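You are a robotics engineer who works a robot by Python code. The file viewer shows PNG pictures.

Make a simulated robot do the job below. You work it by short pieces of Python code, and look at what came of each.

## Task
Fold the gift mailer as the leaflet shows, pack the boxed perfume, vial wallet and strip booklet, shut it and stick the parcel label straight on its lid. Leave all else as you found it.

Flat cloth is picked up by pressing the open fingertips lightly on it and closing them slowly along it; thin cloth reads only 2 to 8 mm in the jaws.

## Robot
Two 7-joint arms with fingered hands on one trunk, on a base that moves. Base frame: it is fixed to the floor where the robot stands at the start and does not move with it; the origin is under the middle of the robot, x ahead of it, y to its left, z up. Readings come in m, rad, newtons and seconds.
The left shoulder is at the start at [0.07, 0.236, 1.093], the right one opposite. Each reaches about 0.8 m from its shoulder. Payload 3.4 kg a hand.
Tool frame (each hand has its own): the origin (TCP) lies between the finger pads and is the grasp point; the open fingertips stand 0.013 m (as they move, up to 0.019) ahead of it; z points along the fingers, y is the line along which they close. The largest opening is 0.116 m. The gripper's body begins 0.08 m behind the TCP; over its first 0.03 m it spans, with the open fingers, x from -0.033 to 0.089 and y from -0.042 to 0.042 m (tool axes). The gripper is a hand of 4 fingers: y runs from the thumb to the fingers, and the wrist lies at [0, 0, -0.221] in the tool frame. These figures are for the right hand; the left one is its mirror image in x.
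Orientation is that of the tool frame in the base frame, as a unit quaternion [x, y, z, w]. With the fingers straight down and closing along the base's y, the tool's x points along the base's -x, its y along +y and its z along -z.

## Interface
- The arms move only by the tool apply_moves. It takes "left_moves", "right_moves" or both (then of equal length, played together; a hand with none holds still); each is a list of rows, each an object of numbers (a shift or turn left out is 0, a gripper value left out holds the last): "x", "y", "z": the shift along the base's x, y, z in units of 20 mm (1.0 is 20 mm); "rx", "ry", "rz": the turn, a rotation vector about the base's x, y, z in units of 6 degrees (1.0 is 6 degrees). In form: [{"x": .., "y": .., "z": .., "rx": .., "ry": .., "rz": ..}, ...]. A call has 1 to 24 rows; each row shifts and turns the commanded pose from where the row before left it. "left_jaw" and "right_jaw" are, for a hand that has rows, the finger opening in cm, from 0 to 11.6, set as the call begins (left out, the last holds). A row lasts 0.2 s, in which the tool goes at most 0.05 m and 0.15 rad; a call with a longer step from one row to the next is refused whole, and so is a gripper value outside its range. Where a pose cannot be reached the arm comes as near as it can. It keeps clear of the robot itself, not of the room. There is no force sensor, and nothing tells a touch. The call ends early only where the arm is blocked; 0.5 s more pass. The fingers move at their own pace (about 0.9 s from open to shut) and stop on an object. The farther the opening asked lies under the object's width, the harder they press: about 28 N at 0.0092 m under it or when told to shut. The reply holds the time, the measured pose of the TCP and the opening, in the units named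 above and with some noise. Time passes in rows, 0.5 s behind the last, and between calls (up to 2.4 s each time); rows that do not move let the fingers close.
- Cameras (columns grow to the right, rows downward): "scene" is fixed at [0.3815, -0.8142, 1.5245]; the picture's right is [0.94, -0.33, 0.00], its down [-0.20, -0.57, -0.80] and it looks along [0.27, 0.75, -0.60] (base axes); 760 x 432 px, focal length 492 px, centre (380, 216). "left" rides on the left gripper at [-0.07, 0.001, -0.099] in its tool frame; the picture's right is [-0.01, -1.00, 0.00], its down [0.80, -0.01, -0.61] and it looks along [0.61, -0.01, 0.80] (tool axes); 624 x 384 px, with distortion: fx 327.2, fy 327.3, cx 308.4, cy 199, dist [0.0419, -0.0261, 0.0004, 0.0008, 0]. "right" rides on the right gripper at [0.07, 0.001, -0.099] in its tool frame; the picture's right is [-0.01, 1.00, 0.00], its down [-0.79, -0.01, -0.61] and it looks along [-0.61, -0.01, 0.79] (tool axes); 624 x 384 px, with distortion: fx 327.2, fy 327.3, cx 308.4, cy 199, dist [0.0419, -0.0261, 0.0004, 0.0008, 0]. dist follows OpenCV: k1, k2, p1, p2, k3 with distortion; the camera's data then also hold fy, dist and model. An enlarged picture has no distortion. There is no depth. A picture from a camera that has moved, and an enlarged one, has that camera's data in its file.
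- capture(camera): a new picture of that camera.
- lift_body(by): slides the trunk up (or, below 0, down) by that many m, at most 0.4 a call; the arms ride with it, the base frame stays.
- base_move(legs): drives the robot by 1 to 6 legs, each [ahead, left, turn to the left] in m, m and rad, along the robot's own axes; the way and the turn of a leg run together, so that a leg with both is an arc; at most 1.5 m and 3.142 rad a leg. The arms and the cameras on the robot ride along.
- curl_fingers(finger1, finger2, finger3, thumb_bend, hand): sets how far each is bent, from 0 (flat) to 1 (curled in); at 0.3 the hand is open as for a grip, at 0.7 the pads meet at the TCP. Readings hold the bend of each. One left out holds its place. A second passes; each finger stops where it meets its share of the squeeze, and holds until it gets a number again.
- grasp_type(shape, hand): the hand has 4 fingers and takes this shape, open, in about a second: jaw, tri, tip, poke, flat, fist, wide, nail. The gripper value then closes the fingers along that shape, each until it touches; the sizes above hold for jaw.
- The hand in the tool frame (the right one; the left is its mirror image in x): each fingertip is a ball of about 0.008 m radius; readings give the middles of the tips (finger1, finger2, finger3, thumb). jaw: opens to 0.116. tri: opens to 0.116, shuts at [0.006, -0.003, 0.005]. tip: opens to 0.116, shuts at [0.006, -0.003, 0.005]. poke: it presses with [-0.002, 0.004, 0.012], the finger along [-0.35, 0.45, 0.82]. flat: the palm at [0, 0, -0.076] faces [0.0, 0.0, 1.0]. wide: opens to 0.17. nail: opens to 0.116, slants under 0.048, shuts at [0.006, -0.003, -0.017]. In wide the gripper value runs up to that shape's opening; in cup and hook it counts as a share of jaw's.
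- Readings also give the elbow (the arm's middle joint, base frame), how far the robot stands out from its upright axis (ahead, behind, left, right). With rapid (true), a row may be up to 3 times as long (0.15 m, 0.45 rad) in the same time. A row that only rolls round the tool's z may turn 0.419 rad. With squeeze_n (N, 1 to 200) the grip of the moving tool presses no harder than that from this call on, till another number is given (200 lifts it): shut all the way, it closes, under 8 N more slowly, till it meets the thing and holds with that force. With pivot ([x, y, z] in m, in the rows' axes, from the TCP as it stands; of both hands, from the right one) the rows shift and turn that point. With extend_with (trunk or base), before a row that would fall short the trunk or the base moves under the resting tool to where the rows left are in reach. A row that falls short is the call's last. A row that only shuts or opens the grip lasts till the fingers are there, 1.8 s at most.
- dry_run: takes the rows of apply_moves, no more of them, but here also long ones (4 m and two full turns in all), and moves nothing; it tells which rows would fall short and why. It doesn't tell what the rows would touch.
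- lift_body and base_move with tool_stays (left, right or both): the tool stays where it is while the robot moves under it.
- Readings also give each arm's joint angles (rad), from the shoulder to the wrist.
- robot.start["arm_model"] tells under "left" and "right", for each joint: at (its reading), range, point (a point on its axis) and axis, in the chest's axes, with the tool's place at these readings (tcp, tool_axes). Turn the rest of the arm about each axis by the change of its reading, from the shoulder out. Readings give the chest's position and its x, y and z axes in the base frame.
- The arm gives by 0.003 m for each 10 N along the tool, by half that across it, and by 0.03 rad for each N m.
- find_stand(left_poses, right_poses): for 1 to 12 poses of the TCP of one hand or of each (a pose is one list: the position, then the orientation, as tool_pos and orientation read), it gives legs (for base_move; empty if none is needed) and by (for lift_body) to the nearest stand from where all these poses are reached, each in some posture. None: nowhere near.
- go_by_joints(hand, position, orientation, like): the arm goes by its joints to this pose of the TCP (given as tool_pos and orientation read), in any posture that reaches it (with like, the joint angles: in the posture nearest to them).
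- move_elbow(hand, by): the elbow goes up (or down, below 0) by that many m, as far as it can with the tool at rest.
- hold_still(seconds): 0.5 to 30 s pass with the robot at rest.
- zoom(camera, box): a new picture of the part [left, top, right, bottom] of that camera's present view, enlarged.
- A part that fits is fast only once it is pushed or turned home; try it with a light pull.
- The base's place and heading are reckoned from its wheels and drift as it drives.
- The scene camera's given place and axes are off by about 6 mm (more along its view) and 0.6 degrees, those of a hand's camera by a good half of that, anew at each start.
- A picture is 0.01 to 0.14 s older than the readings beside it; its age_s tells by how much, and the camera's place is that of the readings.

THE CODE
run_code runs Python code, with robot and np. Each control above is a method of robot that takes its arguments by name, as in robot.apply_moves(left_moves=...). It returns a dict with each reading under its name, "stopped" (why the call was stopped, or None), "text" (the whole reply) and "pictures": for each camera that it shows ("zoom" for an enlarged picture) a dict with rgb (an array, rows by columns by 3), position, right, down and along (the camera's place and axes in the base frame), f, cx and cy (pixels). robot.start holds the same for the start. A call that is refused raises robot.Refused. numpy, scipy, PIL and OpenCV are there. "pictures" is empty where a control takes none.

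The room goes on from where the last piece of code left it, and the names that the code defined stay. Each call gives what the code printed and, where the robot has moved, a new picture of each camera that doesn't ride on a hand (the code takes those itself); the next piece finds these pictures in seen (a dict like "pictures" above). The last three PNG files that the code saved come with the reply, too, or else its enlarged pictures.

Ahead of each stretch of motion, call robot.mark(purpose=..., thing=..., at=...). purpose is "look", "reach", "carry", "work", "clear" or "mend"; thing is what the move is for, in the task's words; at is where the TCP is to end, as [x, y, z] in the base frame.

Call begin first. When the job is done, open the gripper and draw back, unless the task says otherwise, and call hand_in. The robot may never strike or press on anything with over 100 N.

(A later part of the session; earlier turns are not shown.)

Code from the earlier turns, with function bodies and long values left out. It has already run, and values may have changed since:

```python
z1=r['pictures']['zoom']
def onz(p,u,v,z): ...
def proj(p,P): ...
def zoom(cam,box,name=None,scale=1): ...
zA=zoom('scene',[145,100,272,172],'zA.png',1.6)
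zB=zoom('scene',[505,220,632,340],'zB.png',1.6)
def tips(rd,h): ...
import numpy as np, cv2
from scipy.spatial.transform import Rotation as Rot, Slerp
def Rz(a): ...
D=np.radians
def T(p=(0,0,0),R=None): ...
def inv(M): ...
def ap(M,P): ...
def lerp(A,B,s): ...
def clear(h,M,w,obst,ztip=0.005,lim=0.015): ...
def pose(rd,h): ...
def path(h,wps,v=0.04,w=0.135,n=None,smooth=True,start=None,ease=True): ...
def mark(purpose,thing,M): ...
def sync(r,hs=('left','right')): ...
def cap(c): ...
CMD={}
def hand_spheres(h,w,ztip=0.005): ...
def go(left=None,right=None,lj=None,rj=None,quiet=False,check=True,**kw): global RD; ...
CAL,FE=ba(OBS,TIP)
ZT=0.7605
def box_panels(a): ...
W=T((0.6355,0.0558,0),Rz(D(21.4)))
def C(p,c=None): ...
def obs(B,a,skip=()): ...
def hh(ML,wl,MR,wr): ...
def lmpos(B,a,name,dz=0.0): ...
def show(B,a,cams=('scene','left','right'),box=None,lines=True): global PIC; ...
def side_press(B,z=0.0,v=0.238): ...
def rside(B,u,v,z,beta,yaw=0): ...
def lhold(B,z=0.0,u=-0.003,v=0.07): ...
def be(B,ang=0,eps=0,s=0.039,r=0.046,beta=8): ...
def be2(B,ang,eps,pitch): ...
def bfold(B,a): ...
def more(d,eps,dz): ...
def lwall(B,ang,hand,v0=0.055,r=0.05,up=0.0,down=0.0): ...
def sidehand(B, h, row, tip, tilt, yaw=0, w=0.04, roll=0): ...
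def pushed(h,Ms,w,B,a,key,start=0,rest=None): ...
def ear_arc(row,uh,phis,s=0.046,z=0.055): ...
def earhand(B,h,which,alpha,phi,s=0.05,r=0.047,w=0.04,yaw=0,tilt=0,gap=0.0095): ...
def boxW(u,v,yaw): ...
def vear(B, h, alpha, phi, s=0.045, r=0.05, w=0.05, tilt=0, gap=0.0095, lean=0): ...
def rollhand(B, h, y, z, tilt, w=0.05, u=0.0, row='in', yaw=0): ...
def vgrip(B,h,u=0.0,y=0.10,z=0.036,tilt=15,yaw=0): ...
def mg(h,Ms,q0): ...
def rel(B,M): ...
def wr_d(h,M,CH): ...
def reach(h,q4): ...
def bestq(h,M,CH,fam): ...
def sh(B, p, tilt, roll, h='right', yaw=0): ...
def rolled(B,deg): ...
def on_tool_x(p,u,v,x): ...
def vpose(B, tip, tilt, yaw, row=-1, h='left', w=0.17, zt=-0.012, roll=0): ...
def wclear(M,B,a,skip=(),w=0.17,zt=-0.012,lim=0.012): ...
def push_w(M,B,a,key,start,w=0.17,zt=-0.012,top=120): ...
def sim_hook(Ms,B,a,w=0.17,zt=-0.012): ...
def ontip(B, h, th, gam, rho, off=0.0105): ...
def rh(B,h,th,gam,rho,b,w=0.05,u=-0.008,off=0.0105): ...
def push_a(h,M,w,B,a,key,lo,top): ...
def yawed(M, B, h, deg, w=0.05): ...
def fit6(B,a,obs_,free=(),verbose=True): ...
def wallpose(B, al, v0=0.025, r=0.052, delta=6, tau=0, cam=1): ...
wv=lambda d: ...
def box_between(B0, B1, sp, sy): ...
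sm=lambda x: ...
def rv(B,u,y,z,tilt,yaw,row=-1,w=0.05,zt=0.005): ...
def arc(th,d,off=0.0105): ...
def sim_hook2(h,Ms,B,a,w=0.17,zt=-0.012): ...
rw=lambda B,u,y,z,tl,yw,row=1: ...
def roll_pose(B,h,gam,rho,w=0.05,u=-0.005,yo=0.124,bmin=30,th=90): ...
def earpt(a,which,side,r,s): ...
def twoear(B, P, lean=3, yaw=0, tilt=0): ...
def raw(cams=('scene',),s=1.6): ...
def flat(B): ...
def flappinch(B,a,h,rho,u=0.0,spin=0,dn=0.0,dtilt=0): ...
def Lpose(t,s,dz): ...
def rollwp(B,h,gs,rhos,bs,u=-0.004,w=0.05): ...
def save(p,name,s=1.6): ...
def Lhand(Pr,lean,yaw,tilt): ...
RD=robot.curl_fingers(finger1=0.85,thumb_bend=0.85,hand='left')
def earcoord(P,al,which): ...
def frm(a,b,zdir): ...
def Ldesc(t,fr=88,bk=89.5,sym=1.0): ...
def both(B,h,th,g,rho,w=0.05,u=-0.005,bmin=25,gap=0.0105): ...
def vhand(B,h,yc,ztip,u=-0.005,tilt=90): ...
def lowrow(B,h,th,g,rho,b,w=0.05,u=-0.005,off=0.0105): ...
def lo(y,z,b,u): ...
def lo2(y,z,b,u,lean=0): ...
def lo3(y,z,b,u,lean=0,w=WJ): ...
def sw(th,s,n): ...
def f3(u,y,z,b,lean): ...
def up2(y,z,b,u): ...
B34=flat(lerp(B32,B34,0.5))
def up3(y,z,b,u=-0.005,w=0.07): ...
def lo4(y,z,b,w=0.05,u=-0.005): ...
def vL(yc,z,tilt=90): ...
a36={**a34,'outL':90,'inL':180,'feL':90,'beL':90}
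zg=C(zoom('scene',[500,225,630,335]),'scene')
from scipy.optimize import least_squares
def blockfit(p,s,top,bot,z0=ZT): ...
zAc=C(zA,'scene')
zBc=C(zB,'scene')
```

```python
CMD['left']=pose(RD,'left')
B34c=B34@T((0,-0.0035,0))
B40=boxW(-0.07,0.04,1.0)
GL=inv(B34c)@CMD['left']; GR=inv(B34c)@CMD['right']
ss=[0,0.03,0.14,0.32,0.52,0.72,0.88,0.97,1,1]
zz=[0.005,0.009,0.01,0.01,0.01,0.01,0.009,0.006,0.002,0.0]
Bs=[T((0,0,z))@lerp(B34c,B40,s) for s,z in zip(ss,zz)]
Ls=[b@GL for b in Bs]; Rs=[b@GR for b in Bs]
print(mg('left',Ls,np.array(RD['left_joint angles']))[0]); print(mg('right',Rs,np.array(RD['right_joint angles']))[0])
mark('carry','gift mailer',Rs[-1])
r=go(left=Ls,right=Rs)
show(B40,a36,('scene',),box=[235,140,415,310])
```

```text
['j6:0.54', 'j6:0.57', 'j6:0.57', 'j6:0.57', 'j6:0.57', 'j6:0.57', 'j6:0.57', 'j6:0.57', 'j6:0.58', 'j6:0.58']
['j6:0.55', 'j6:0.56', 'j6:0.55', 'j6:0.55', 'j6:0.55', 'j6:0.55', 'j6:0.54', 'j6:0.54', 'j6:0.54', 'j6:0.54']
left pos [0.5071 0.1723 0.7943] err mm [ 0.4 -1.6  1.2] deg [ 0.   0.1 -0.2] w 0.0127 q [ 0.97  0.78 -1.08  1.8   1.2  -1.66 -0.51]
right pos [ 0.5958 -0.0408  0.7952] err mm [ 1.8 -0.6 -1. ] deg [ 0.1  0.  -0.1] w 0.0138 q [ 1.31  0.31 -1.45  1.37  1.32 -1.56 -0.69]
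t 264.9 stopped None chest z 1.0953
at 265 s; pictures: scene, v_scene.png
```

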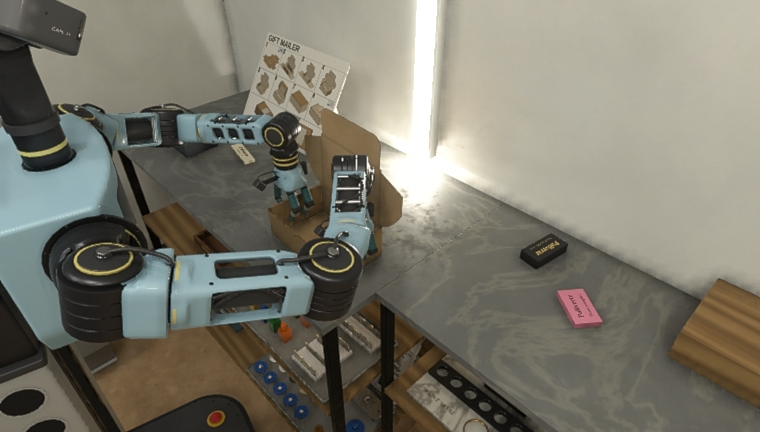

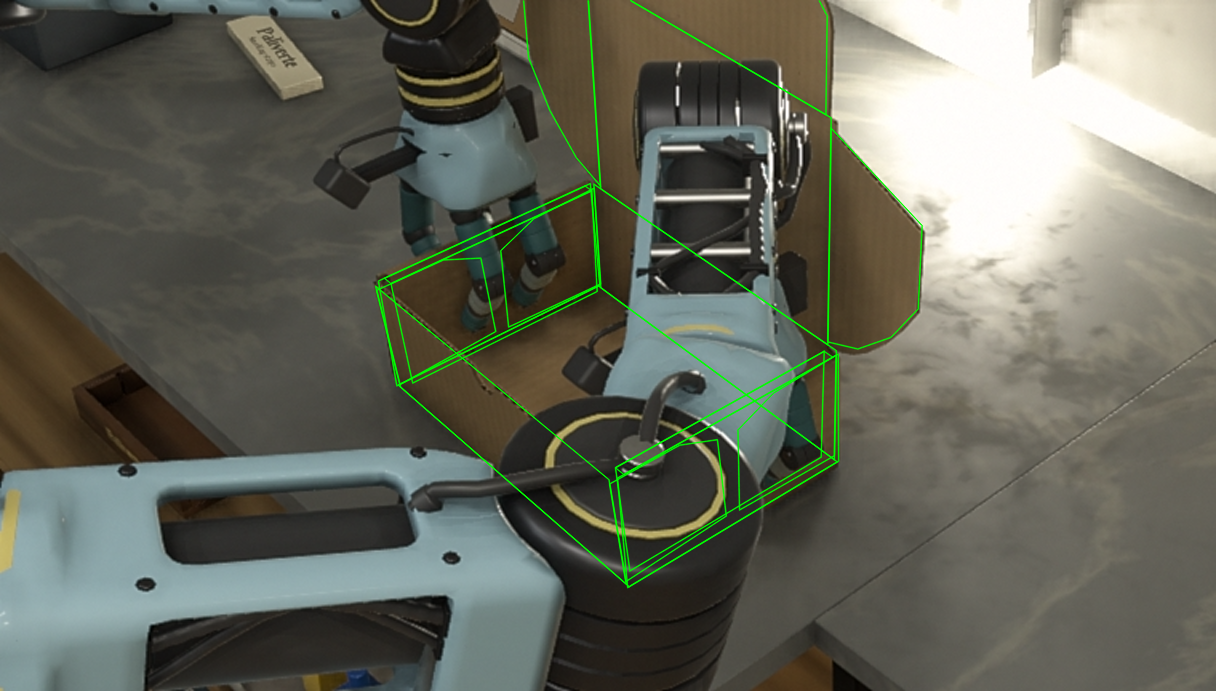

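```python
mark('clear','gift mailer',T((0,0,0.1))@CMD['right'])
r=go(left=[T((0,0,z))@CMD['left'] for z in (0,0,0.002)],right=[T((0,0,z))@CMD['right'] for z in (0,0,0.002)],lj=0.04,rj=0.04)
show(B40,a36,('scene','left','right'),box=[235,140,415,310],lines=False)
```

```text
left pos [0.5078 0.1711 0.7958] err mm [ 1.1 -2.8  0.7] deg [-0.2  0.1 -0.2] w 0.0403 q [ 0.98  0.78 -1.08  1.8   1.2  -1.66 -0.51]
right pos [ 0.5952 -0.0396  0.7977] err mm [ 1.2  0.6 -0.5] deg [ 0.1 -0.1 -0.1] w 0.0412 q [ 1.31  0.31 -1.45  1.37  1.32 -1.56 -0.69]
t 267.5 stopped None chest z 1.0949
at 268 s; pictures: scene, v_scene.png, v_left.png, v_right.png
```

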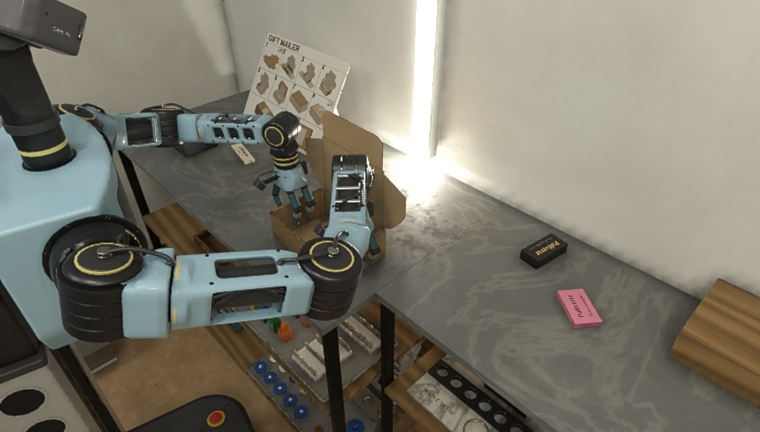

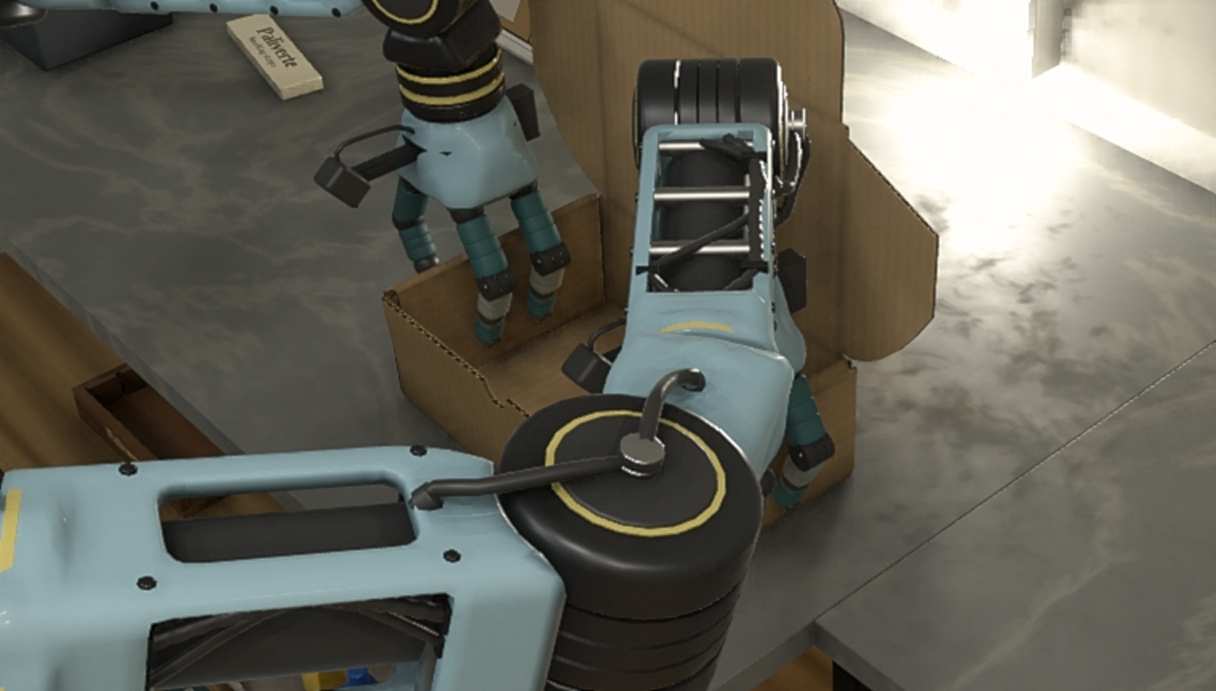

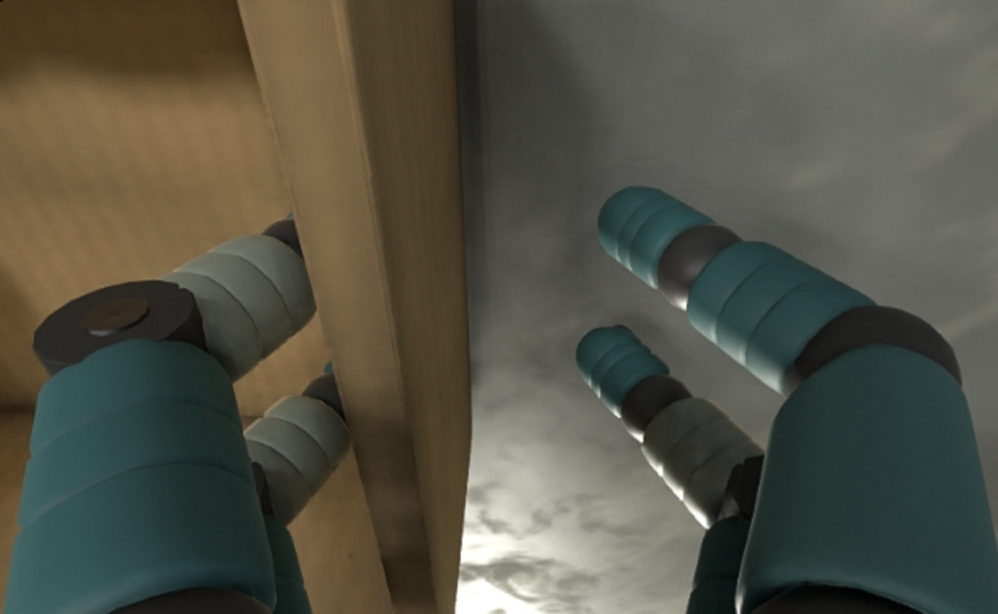

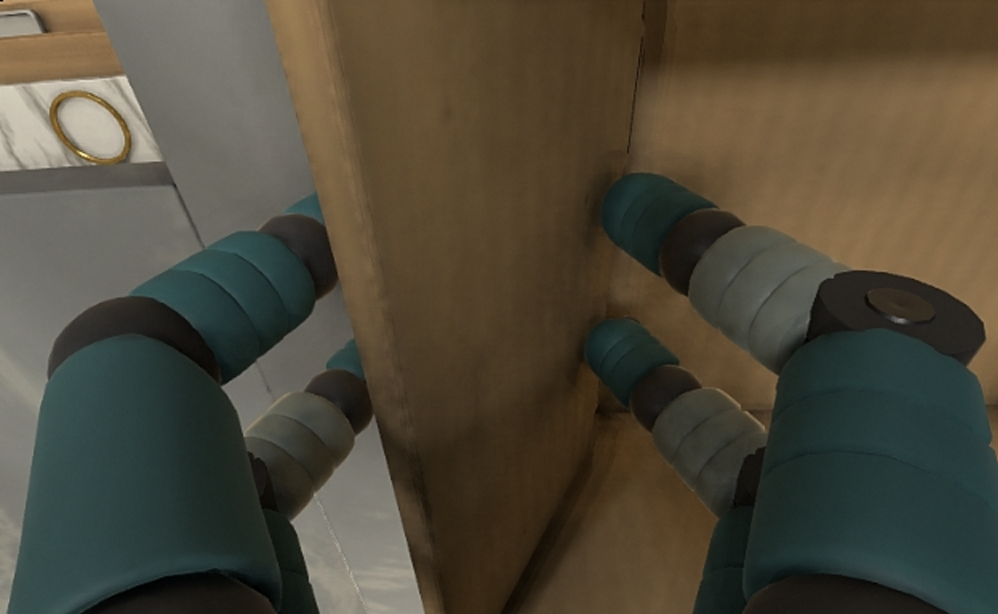

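```python
zr=zoom('right',[250,0,500,384]); save(zr,'zr.png',1.8)
zs=zoom('scene',[265,180,345,260]); save(zs,'zs.png',1.8)
zs2=zoom('scene',[340,200,420,280]); save(zs2,'zs2.png',1.8)
for h in ('left','right'): print(np.round(ap(inv(B40),tips(RD,h)),4))
```

```text
[[-0.025   0.0866  0.0317]
 [ 0.0148  0.0858  0.033 ]
 [ 0.0143  0.1416  0.0285]
 [-0.0225  0.1425  0.0293]]
[[-0.0227 -0.085   0.0326]
 [ 0.0153 -0.0854  0.032 ]
 [ 0.0144 -0.1413  0.0329]
 [-0.0239 -0.1412  0.0337]]
at 268 s; pictures: zr.png, zs.png, zs2.png
```

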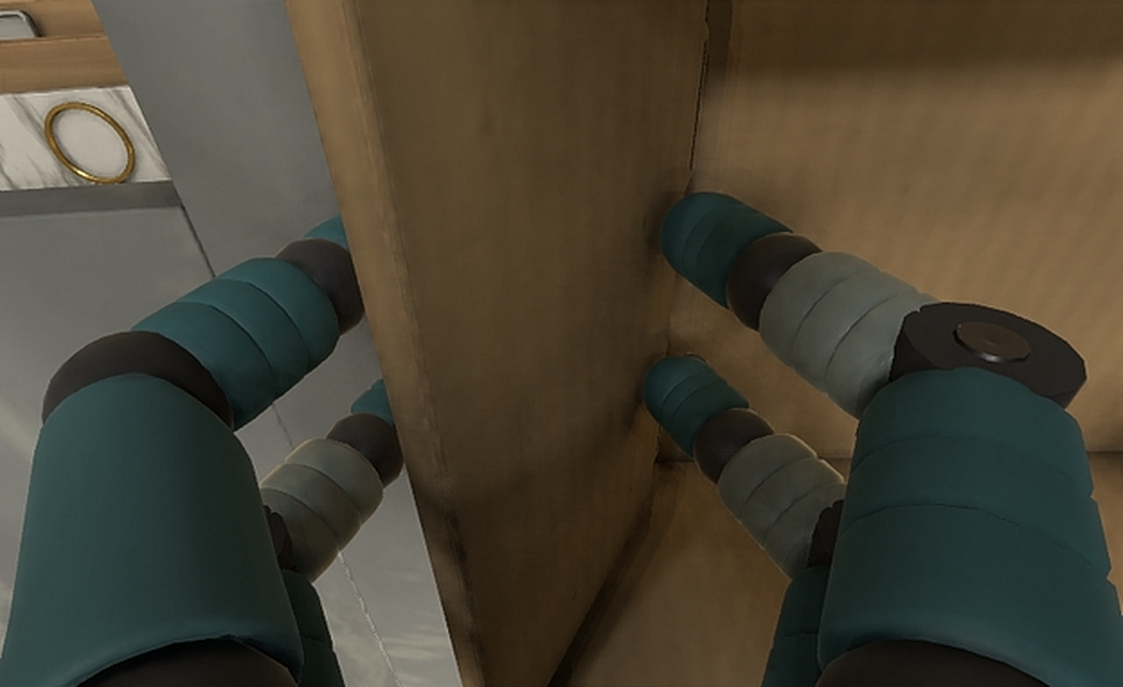

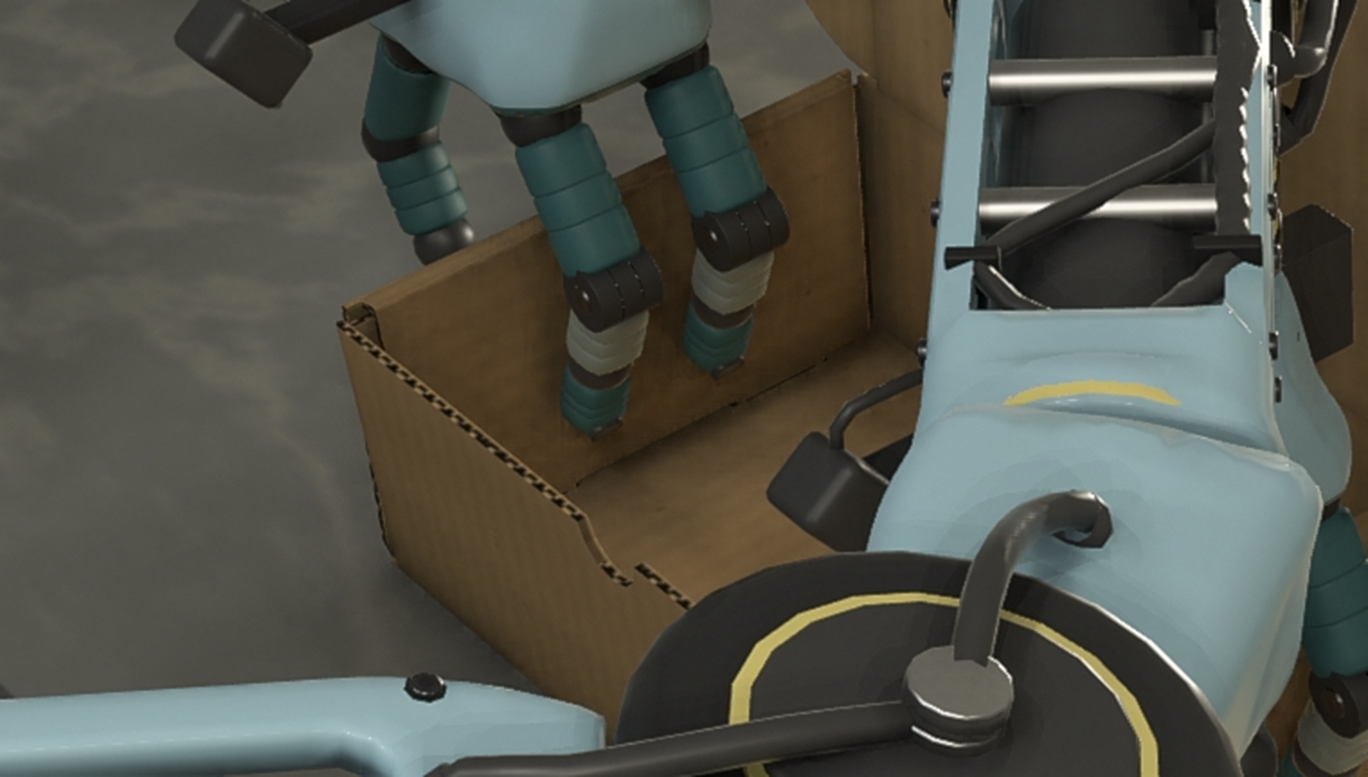

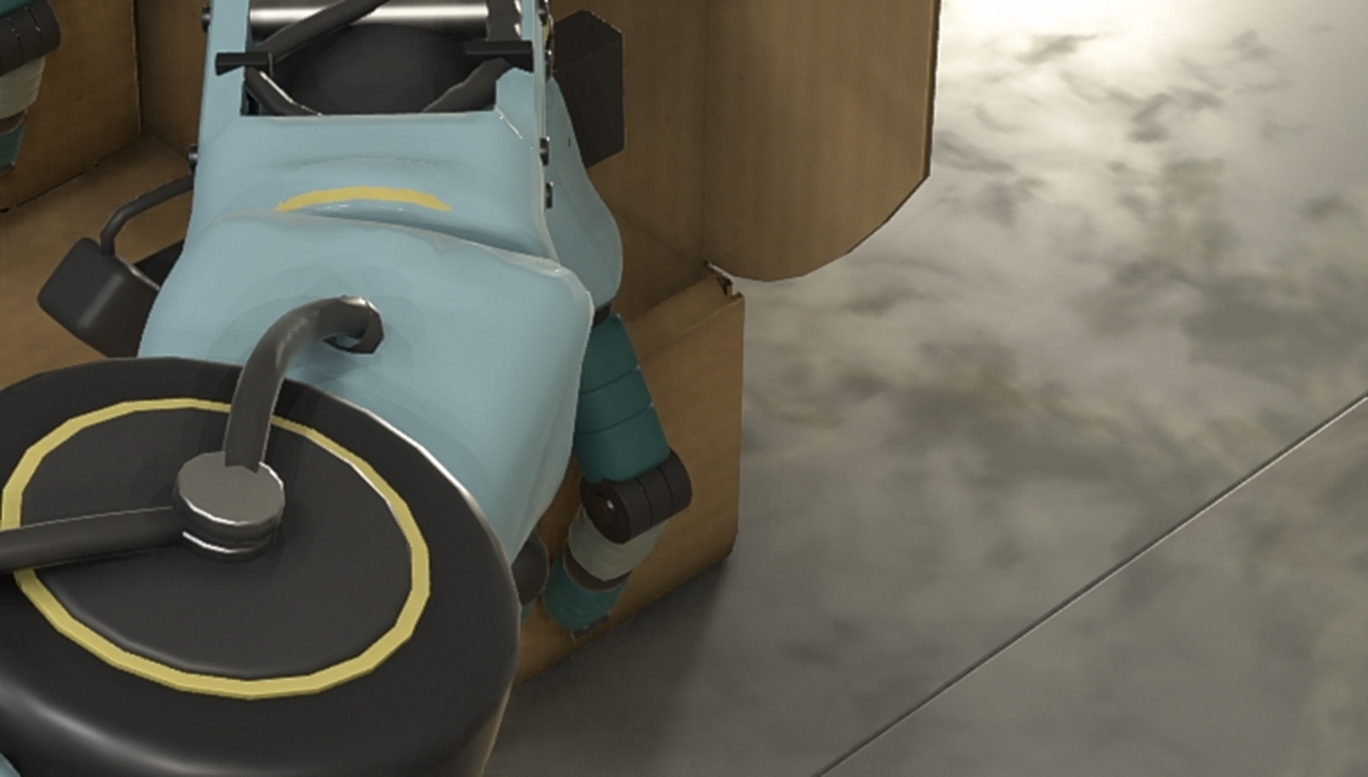

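```python
R0=CMD['right']
Rt=wv((0,-0.002,-0.015))@R0
mark('mend','gift mailer',Rt)
r=go(right=[lerp(R0,Rt,0.5),Rt],rj=0.034,quiet=True)
r=go(right=[Rt,Rt,Rt],rj=0.0,squeeze_n=34)
print(np.round(ap(inv(B40),tips(RD,'right')),4)); print(RD['right_fingertips'],RD['right_bend'])
show(B40,a36,('right',),lines=False)
zs2=zoom('scene',[265,180,405,280]); save(zs2,'zs2.png',1.8)
```

```text
right pos [ 0.5979 -0.0409  0.7828] err mm [ 3.1  1.2 -0.4] deg [ 0.1 -0.1 -0.1] w 0.0195 q [ 1.29  0.31 -1.46  1.36  1.3  -1.54 -0.7 ]
t 271.0 stopped None chest z 1.0949
[[-0.0214 -0.1055  0.0218]
 [ 0.0164 -0.1048  0.0208]
 [ 0.0163 -0.1254  0.0214]
 [-0.0216 -0.1245  0.0225]]
[[0.0193, 0.0105, 0.0005], [-0.0185, 0.0118, 0.0015], [-0.0188, -0.0088, 0.0009], [0.0191, -0.0085, -0.0002]] [0.7, 0.69, 0.71, 0.65]
at 271 s; pictures: scene, v_right.png, zs2.png
```

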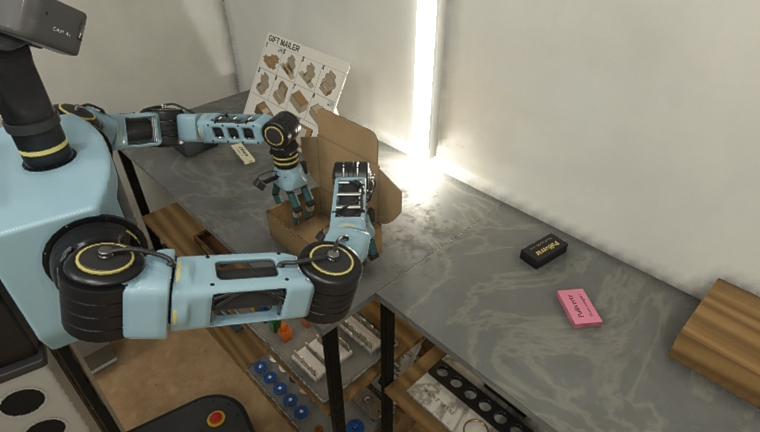

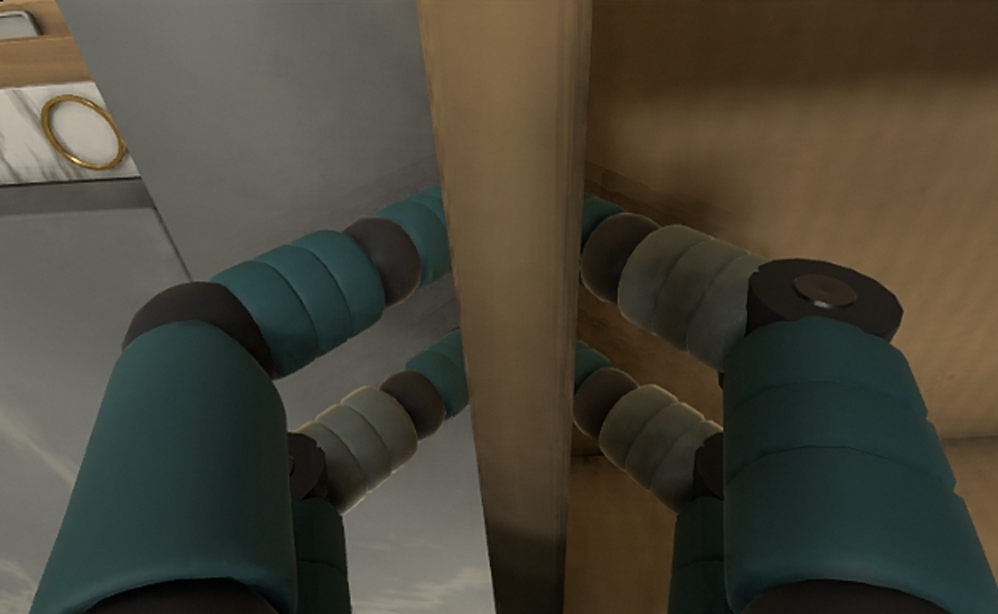

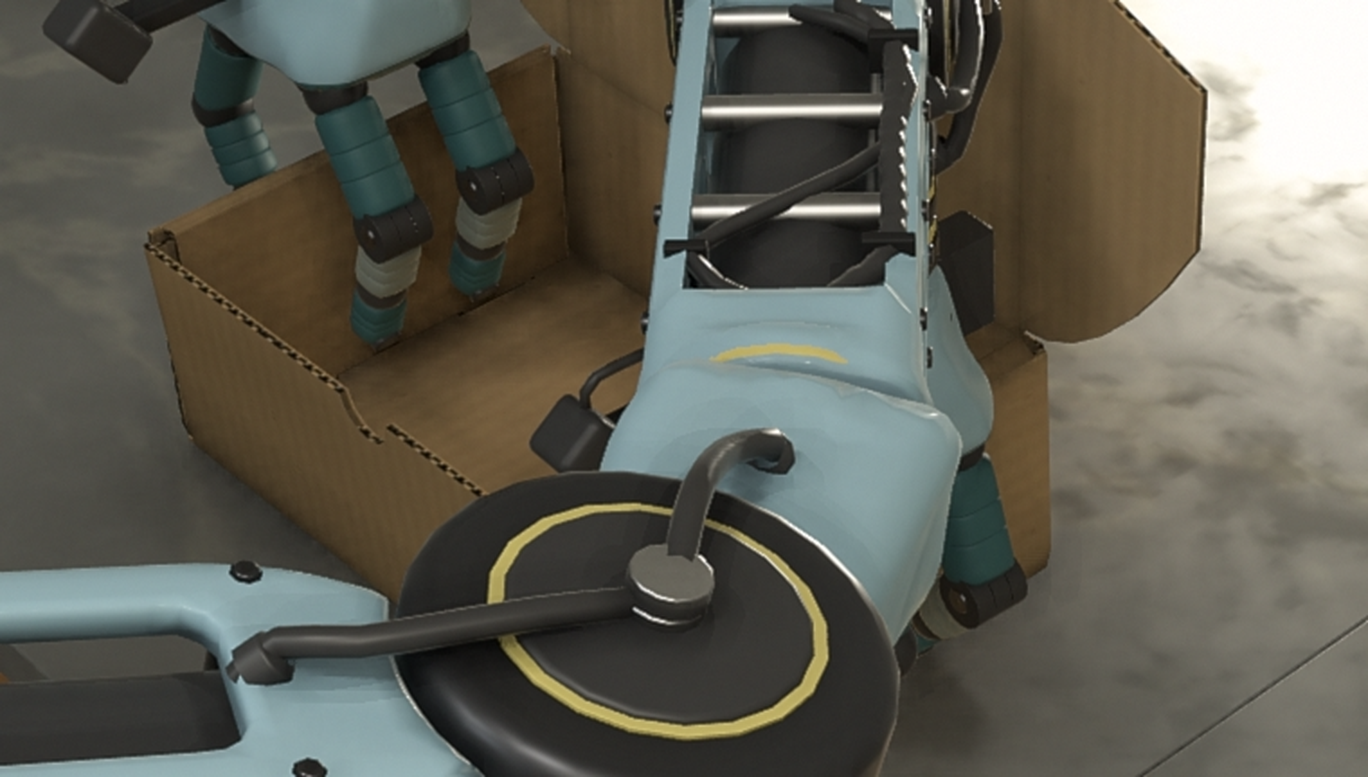

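```python
B41=B40@T((0,0.0,0))
for nm in ['slotFR','slotBR','inFR','inBR','slotFL']:
    try: print(nm,np.round(ap(inv(B41),lmpos(B41,a36,nm)),4))
    except Exception as e: print(nm,e)
P=box_panels(a36)
for k in ['inR','outR','floor','feR','beR']:
    if k in P: print(k,np.round(ap(P[k][0],np.array([[x,y,0] for x,y in P[k][1]])),4).tolist())
S,N=hand_spheres('left',0.05)
for s,n in zip(S,N): print(n,np.round(s,3))
```

```text
slotFR [-0.0394 -0.109   0.0015]
slotBR [ 0.0394 -0.109   0.0015]
inFR [-0.0686 -0.1075  0.004 ]
inBR [ 0.0686 -0.1075  0.004 ]
slotFL [-0.0394  0.109   0.0015]
inR [[-0.0686, -0.1075, 0.004], [0.0686, -0.1075, 0.004], [0.0716, -0.1075, 0.0797], [-0.0716, -0.1075, 0.0797]]
outR [[-0.0757, -0.1145, 0.0797], [0.0757, -0.1145, 0.0797], [0.0757, -0.1145, 0.0015], [-0.0757, -0.1145, 0.0015]]
floor [[-0.0747, -0.1145, 0.0015], [0.0747, -0.1145, 0.0015], [0.0747, 0.1145, 0.0015], [-0.0747, 0.1145, 0.0015]]
feR [[-0.0335, -0.112, 0.0757], [-0.0086, -0.112, 0.065], [-0.0053, -0.112, 0.0076], [-0.0748, -0.112, 0.0035], [-0.079, -0.112, 0.076]]
beR [[0.0041, -0.112, 0.0062], [0.0055, -0.112, 0.0637], [0.031, -0.112, 0.0752], [0.0765, -0.112, 0.0772], [0.0747, -0.112, 0.0045]]
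f+1+1_0 [ 0.019  0.027 -0.08   0.012]
f+1+1_0 [ 0.019  0.031 -0.074  0.011]
f+1+1_0 [ 0.019  0.035 -0.068  0.011]
f+1+1_0 [ 0.019  0.039 -0.062  0.011]
f+1+1_0 [ 0.019  0.043 -0.055  0.011]
f+1+1_0 [ 0.019  0.047 -0.049  0.011]
f+1+1_0 [ 0.019  0.051 -0.043  0.01 ]
f+1+1_1 [ 0.019  0.048 -0.036  0.009]
f+1+1_1 [ 0.019  0.046 -0.029  0.009]
f+1+1_1 [ 0.019  0.043 -0.021  0.009]
f+1+1_1 [ 0.019  0.04  -0.014  0.009]
f+1+1_2 [ 0.019  0.038 -0.008  0.008]
f+1+1_2 [ 0.019  0.035 -0.001  0.008]
f+1+1_2 [0.019 0.033 0.005 0.008]
f+1-1_0 [ 0.019 -0.027 -0.08   0.012]
f+1-1_0 [ 0.019 -0.031 -0.074  0.011]
f+1-1_0 [ 0.019 -0.035 -0.068  0.011]
f+1-1_0 [ 0.019 -0.039 -0.062  0.011]
f+1-1_0 [ 0.019 -0.043 -0.055  0.011]
f+1-1_0 [ 0.019 -0.047 -0.049  0.011]
f+1-1_0 [ 0.019 -0.051 -0.043  0.01 ]
f+1-1_1 [ 0.019 -0.048 -0.036  0.009]
f+1-1_1 [ 0.019 -0.046 -0.029  0.009]
f+1-1_1 [ 0.019 -0.043 -0.021  0.009]
f+1-1_1 [ 0.019 -0.04  -0.014  0.009]
f+1-1_2 [ 0.019 -0.038 -0.008  0.008]
f+1-1_2 [ 0.019 -0.035 -0.001  0.008]
f+1-1_2 [ 0.019 -0.033  0.005  0.008]
f-1+1_0 [-0.019  0.027 -0.08   0.012]
f-1+1_0 [-0.019  0.031 -0.074  0.011]
f-1+1_0 [-0.019  0.035 -0.068  0.011]
f-1+1_0 [-0.019  0.039 -0.062  0.011]
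f-1+1_0 [-0.019  0.043 -0.055  0.011]
f-1+1_0 [-0.019  0.047 -0.049  0.011]
f-1+1_0 [-0.019  0.051 -0.043  0.01 ]
f-1+1_1 [-0.019  0.048 -0.036  0.009]
f-1+1_1 [-0.019  0.046 -0.029  0.009]
f-1+1_1 [-0.019  0.043 -0.021  0.009]
f-1+1_1 [-0.019  0.04  -0.014  0.009]
f-1+1_2 [-0.019  0.038 -0.008  0.008]
f-1+1_2 [-0.019  0.035 -0.001  0.008]
f-1+1_2 [-0.019  0.033  0.005  0.008]
f-1-1_0 [-0.019 -0.027 -0.08   0.012]
f-1-1_0 [-0.019 -0.031 -0.074  0.011]
f-1-1_0 [-0.019 -0.035 -0.068  0.011]
f-1-1_0 [-0.019 -0.039 -0.062  0.011]
f-1-1_0 [-0.019 -0.043 -0.055  0.011]
f-1-1_0 [-0.019 -0.047 -0.049  0.011]
f-1-1_0 [-0.019 -0.051 -0.043  0.01 ]
f-1-1_1 [-0.019 -0.048 -0.036  0.009]
f-1-1_1 [-0.019 -0.046 -0.029  0.009]
f-1-1_1 [-0.019 -0.043 -0.021  0.009]
f-1-1_1 [-0.019 -0.04  -0.014  0.009]
f-1-1_2 [-0.019 -0.038 -0.008  0.008]
f-1-1_2 [-0.019 -0.035 -0.001  0.008]
f-1-1_2 [-0.019 -0.033  0.005  0.008]
body [-0.02  -0.028 -0.092  0.015]
body [-0.02  -0.028 -0.11   0.015]
body [-0.02  -0.028 -0.125  0.015]
body [-0.02   0.    -0.092  0.015]
body [-0.02   0.    -0.11   0.015]
body [-0.02   0.    -0.125  0.015]
body [-0.02   0.028 -0.092  0.015]
body [-0.02   0.028 -0.11   0.015]
body [-0.02   0.028 -0.125  0.015]
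body [ 0.    -0.028 -0.092  0.015]
body [ 0.    -0.028 -0.11   0.015]
body [ 0.    -0.028 -0.125  0.015]
body [ 0.     0.    -0.092  0.015]
body [ 0.     0.    -0.11   0.015]
body [ 0.     0.    -0.125  0.015]
body [ 0.     0.028 -0.092  0.015]
body [ 0.     0.028 -0.11   0.015]
body [ 0.     0.028 -0.125  0.015]
body [ 0.02  -0.028 -0.092  0.015]
body [ 0.02  -0.028 -0.11   0.015]
body [ 0.02  -0.028 -0.125  0.015]
body [ 0.02   0.    -0.092  0.015]
body [ 0.02   0.    -0.11   0.015]
body [ 0.02   0.    -0.125  0.015]
body [ 0.02   0.028 -0.092  0.015]
body [ 0.02   0.028 -0.11   0.015]
body [ 0.02   0.028 -0.125  0.015]
neck [ 0.     0.    -0.15   0.034]
neck [ 0.     0.    -0.17   0.034]
neck [ 0.     0.    -0.19   0.034]
wrist [ 0.     0.    -0.221  0.05 ]
pod [ 0.038 -0.012 -0.108  0.013]
pod [ 0.038 -0.012 -0.12   0.013]
pod [ 0.038  0.012 -0.108  0.013]
pod [ 0.038  0.012 -0.12   0.013]
cam [-0.076  0.    -0.108  0.015]
cam [-0.06   0.    -0.112  0.01 ]
cam [-0.045  0.    -0.118  0.01 ]
at 271 s; pictures: none, as the robot has not moved
```

```python
L0=CMD['left']
L1=T((0,0,0.07))@L0
L2=wv((-0.03,-0.04,0.115))@L0
L2=T(L2[:3,3],Rz(D(-15))@L2[:3,:3])
print(clear('left',L1,0.04,obs(B41,a36)),clear('left',L2,0.04,obs(B41,a36)),hh(L2,0.04,CMD['right'],0.01))
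mark('clear','gift mailer',L2)
r=go(left=path('left',[L1,L2],v=0.035))
pl=C(cap('left'),'left'); save(pl,'pl.png',1.8)
for nm in ['slotFR','slotBR','inFR','inBR']: print(nm,proj(pl,lmpos(B41,a36,nm))[0])
```

```text
[] [] (93, 'f+1+1_0', 'wrist')
left pos [0.4929 0.124  0.9108] err mm [-0.4 -1.8  0.7] deg [-0.2 -0.4 -0.2] w 0.0403 q [ 1.31  0.73 -1.16  1.9   1.48 -1.81 -0.54]
t 272.8 stopped None chest z 1.0958
slotFR [ 98.04500323 119.04831991]
slotBR [150.69678177 194.78060918]
inFR [73.12045539 84.29495572]
inBR [166.750051   218.87069012]
at 273 s; pictures: scene, pl.png
```

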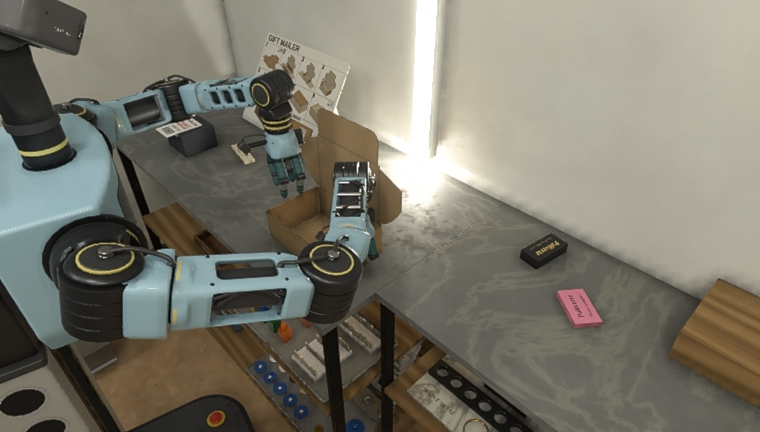

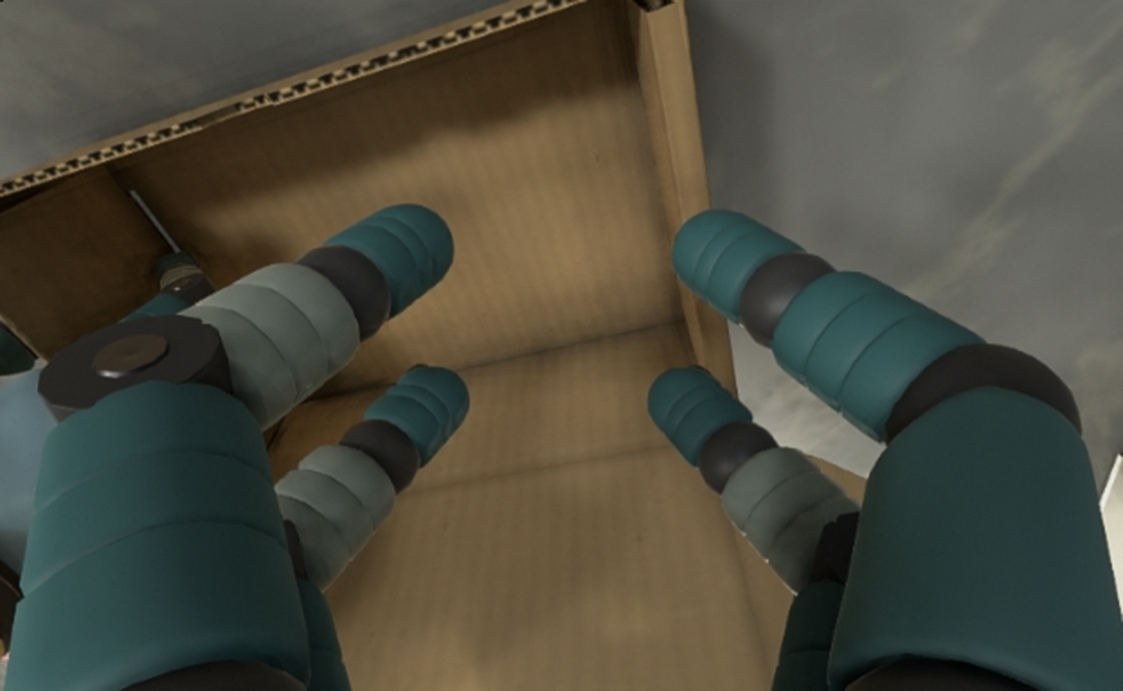

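```python
z=zoom('left',[30,80,150,170]); save(z,'z_a.png',1.8)
z=zoom('scene',[280,195,340,240]); save(z,'z_b.png',1.8)
```

```text
at 273 s; pictures: z_a.png, z_b.png
```

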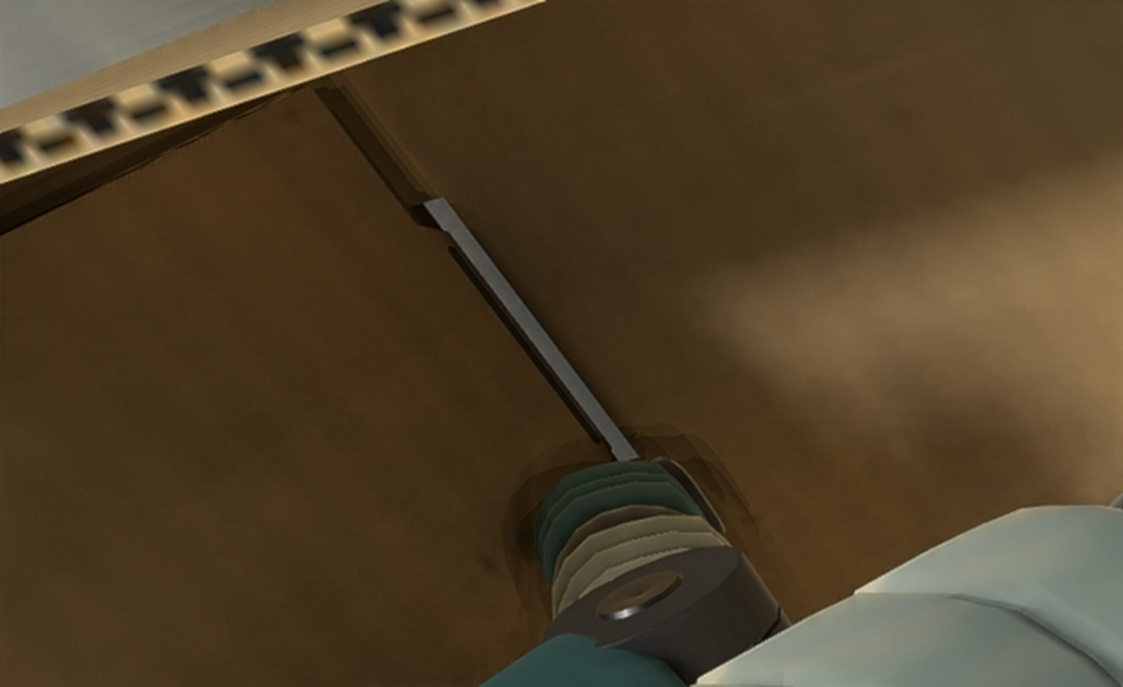

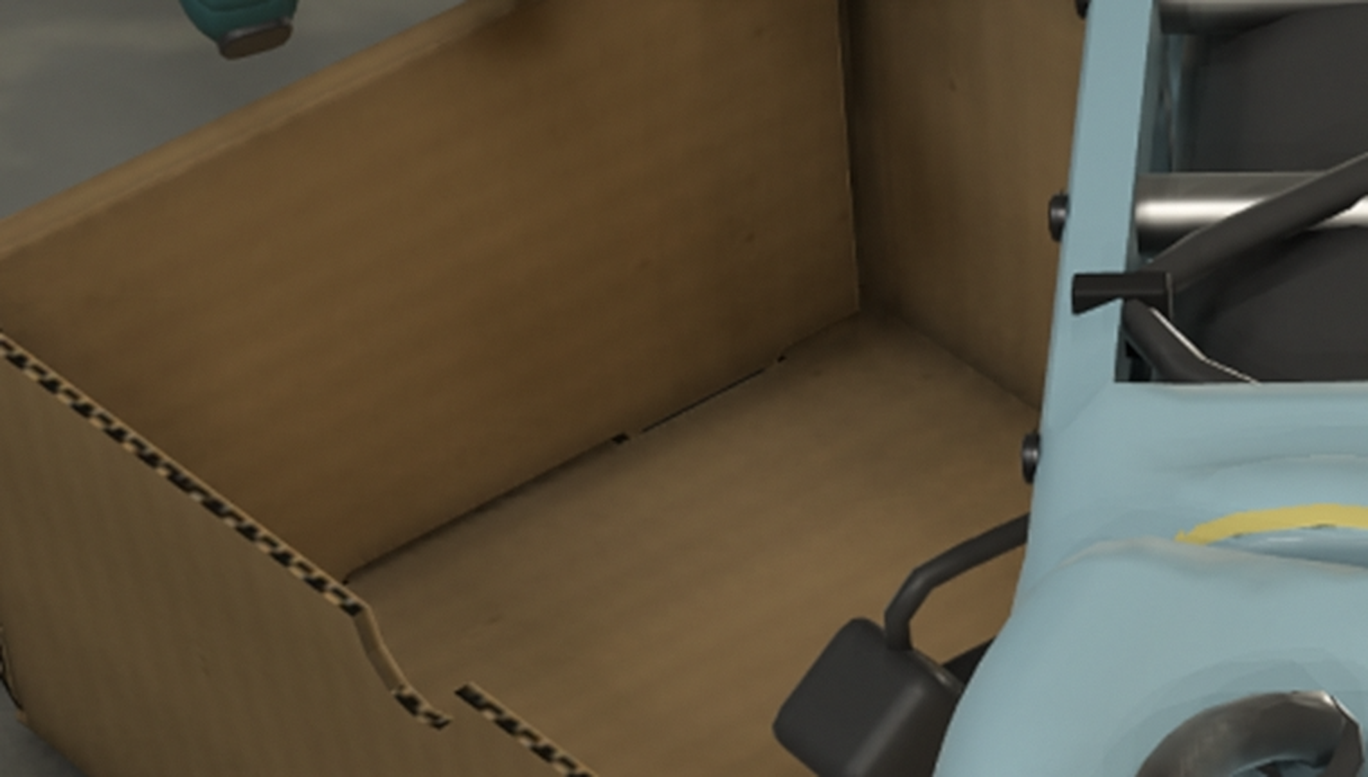

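```python
R0=CMD['right']; Rt=T((0,0,-0.003))@R0
mark('work','gift mailer',Rt)
r=go(right=[Rt],quiet=False)
z=zoom('left',[30,80,150,170]); save(z,'z_a.png',1.8)
r=go(right=[Rt,Rt],rj=0.016)
print(np.round(ap(inv(B40),tips(RD,'right')),4))
z=zoom('left',[30,80,150,170]); save(z,'z_b.png',1.8)
show(B40,a36,('right',),lines=False)
```

```text
right pos [ 0.5977 -0.042   0.78  ] err mm [ 2.9  0.1 -0.2] deg [ 0.1 -0.1 -0.1] w 0.0195 q [ 1.28  0.31 -1.46  1.35  1.3  -1.53 -0.7 ]
t 273.4 stopped None chest z 1.0958
right pos [ 0.5974 -0.0419  0.7803] err mm [2.6 0.2 0.1] deg [ 0.1 -0.1 -0.2] w 0.0195 q [ 1.28  0.31 -1.46  1.35  1.3  -1.53 -0.7 ]
t 274.5 stopped None chest z 1.0958
[[-0.0216 -0.1055  0.0186]
 [ 0.0163 -0.1052  0.0193]
 [ 0.016  -0.1265  0.0185]
 [-0.0225 -0.1273  0.0188]]
at 274 s; pictures: scene, z_a.png, z_b.png, v_right.png
```

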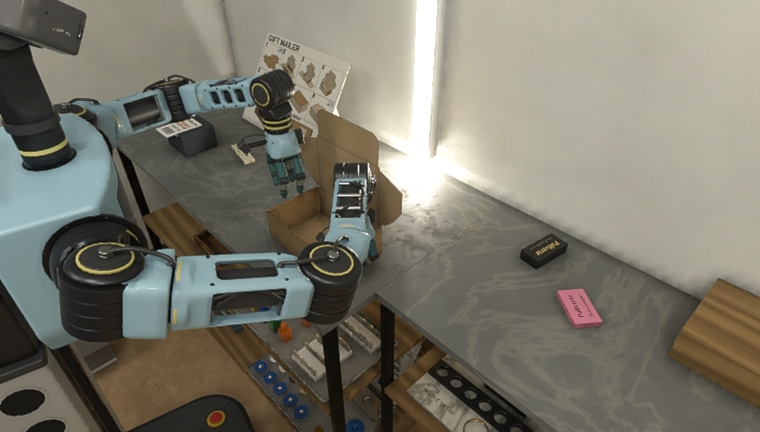

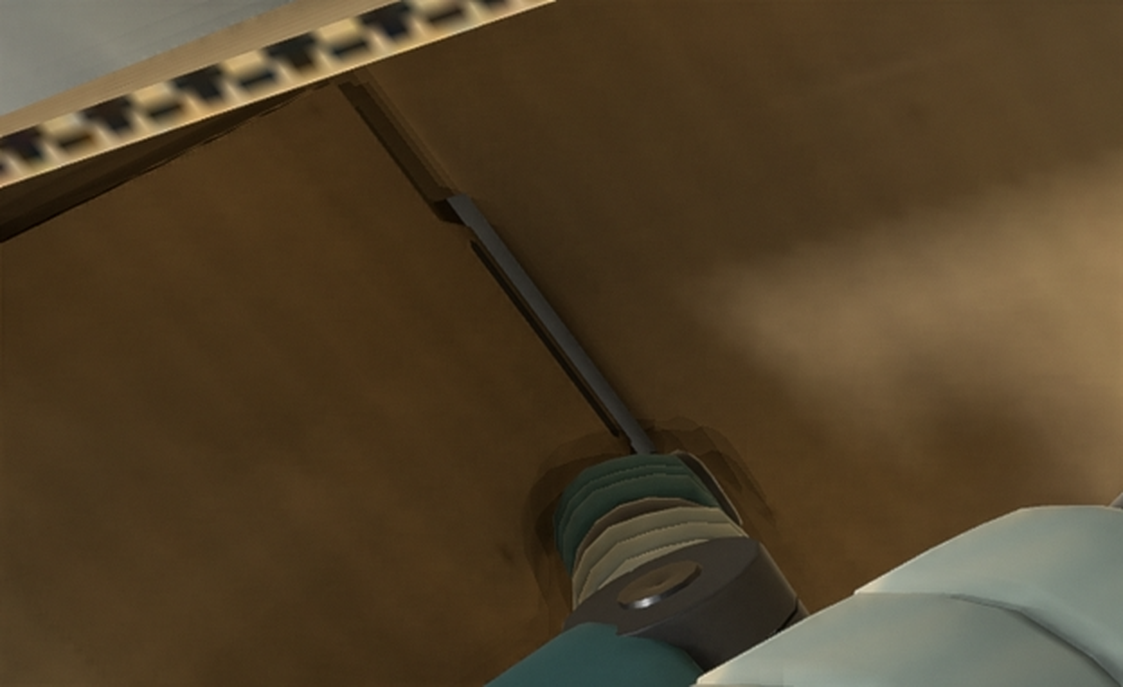

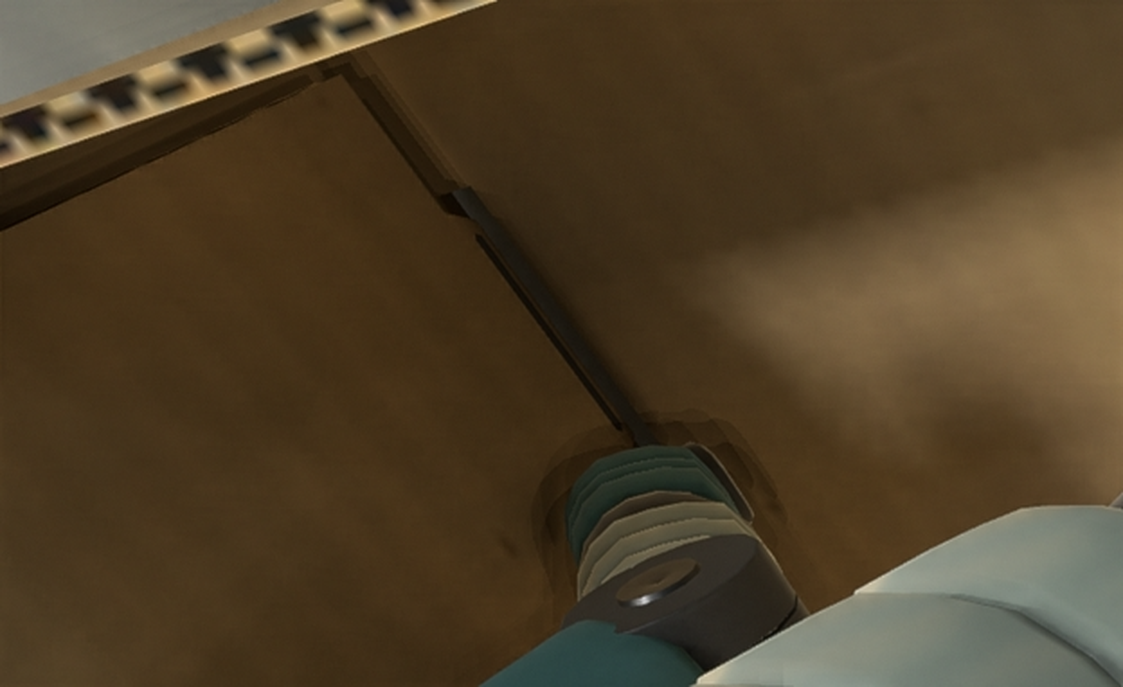

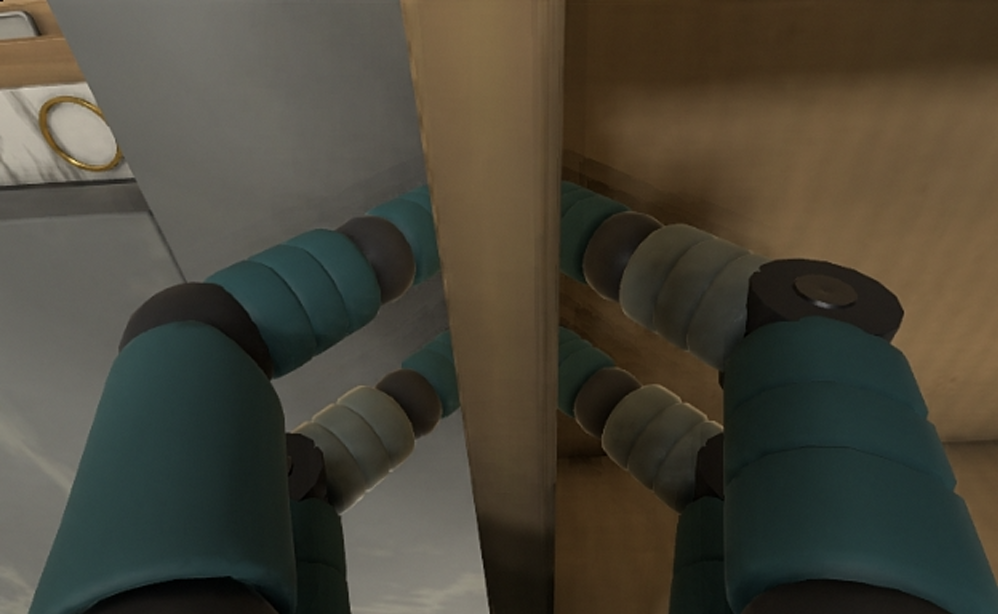

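```python
R0=CMD['right']; Rt=T((0,0,-0.003))@R0
mark('work','gift mailer',Rt)
r=go(right=[Rt],quiet=False)
z=zoom('left',[30,80,150,170]); save(z,'z_a.png',1.8)
r=go(right=[Rt,Rt],rj=0.024)
print(np.round(ap(inv(B40),tips(RD,'right')),4))
z=zoom('left',[30,80,150,170]); save(z,'z_b.png',1.8)
show(B40,a36,('right',),lines=False)
```

```text
right pos [ 0.5982 -0.0424  0.778 ] err mm [ 3.4 -0.3  0.8] deg [ 0.1 -0.1 -0.2] w 0.0195 q [ 1.28  0.31 -1.46  1.35  1.3  -1.52 -0.7 ]
t 275.3 stopped None chest z 1.0959
right pos [ 0.5978 -0.0429  0.775 ] err mm [ 3.  -0.8 -2.2] deg [ 0.1 -0.1 -0.2] w 0.0237 q [ 1.28  0.31 -1.46  1.35  1.3  -1.52 -0.7 ]
t 276.3 stopped None chest z 1.0958
[[-0.0219 -0.1038  0.0146]
 [ 0.0159 -0.1042  0.0121]
 [ 0.0153 -0.1294  0.0133]
 [-0.0221 -0.1306  0.0122]]
at 276 s; pictures: scene, z_a.png, z_b.png, v_right.png
```

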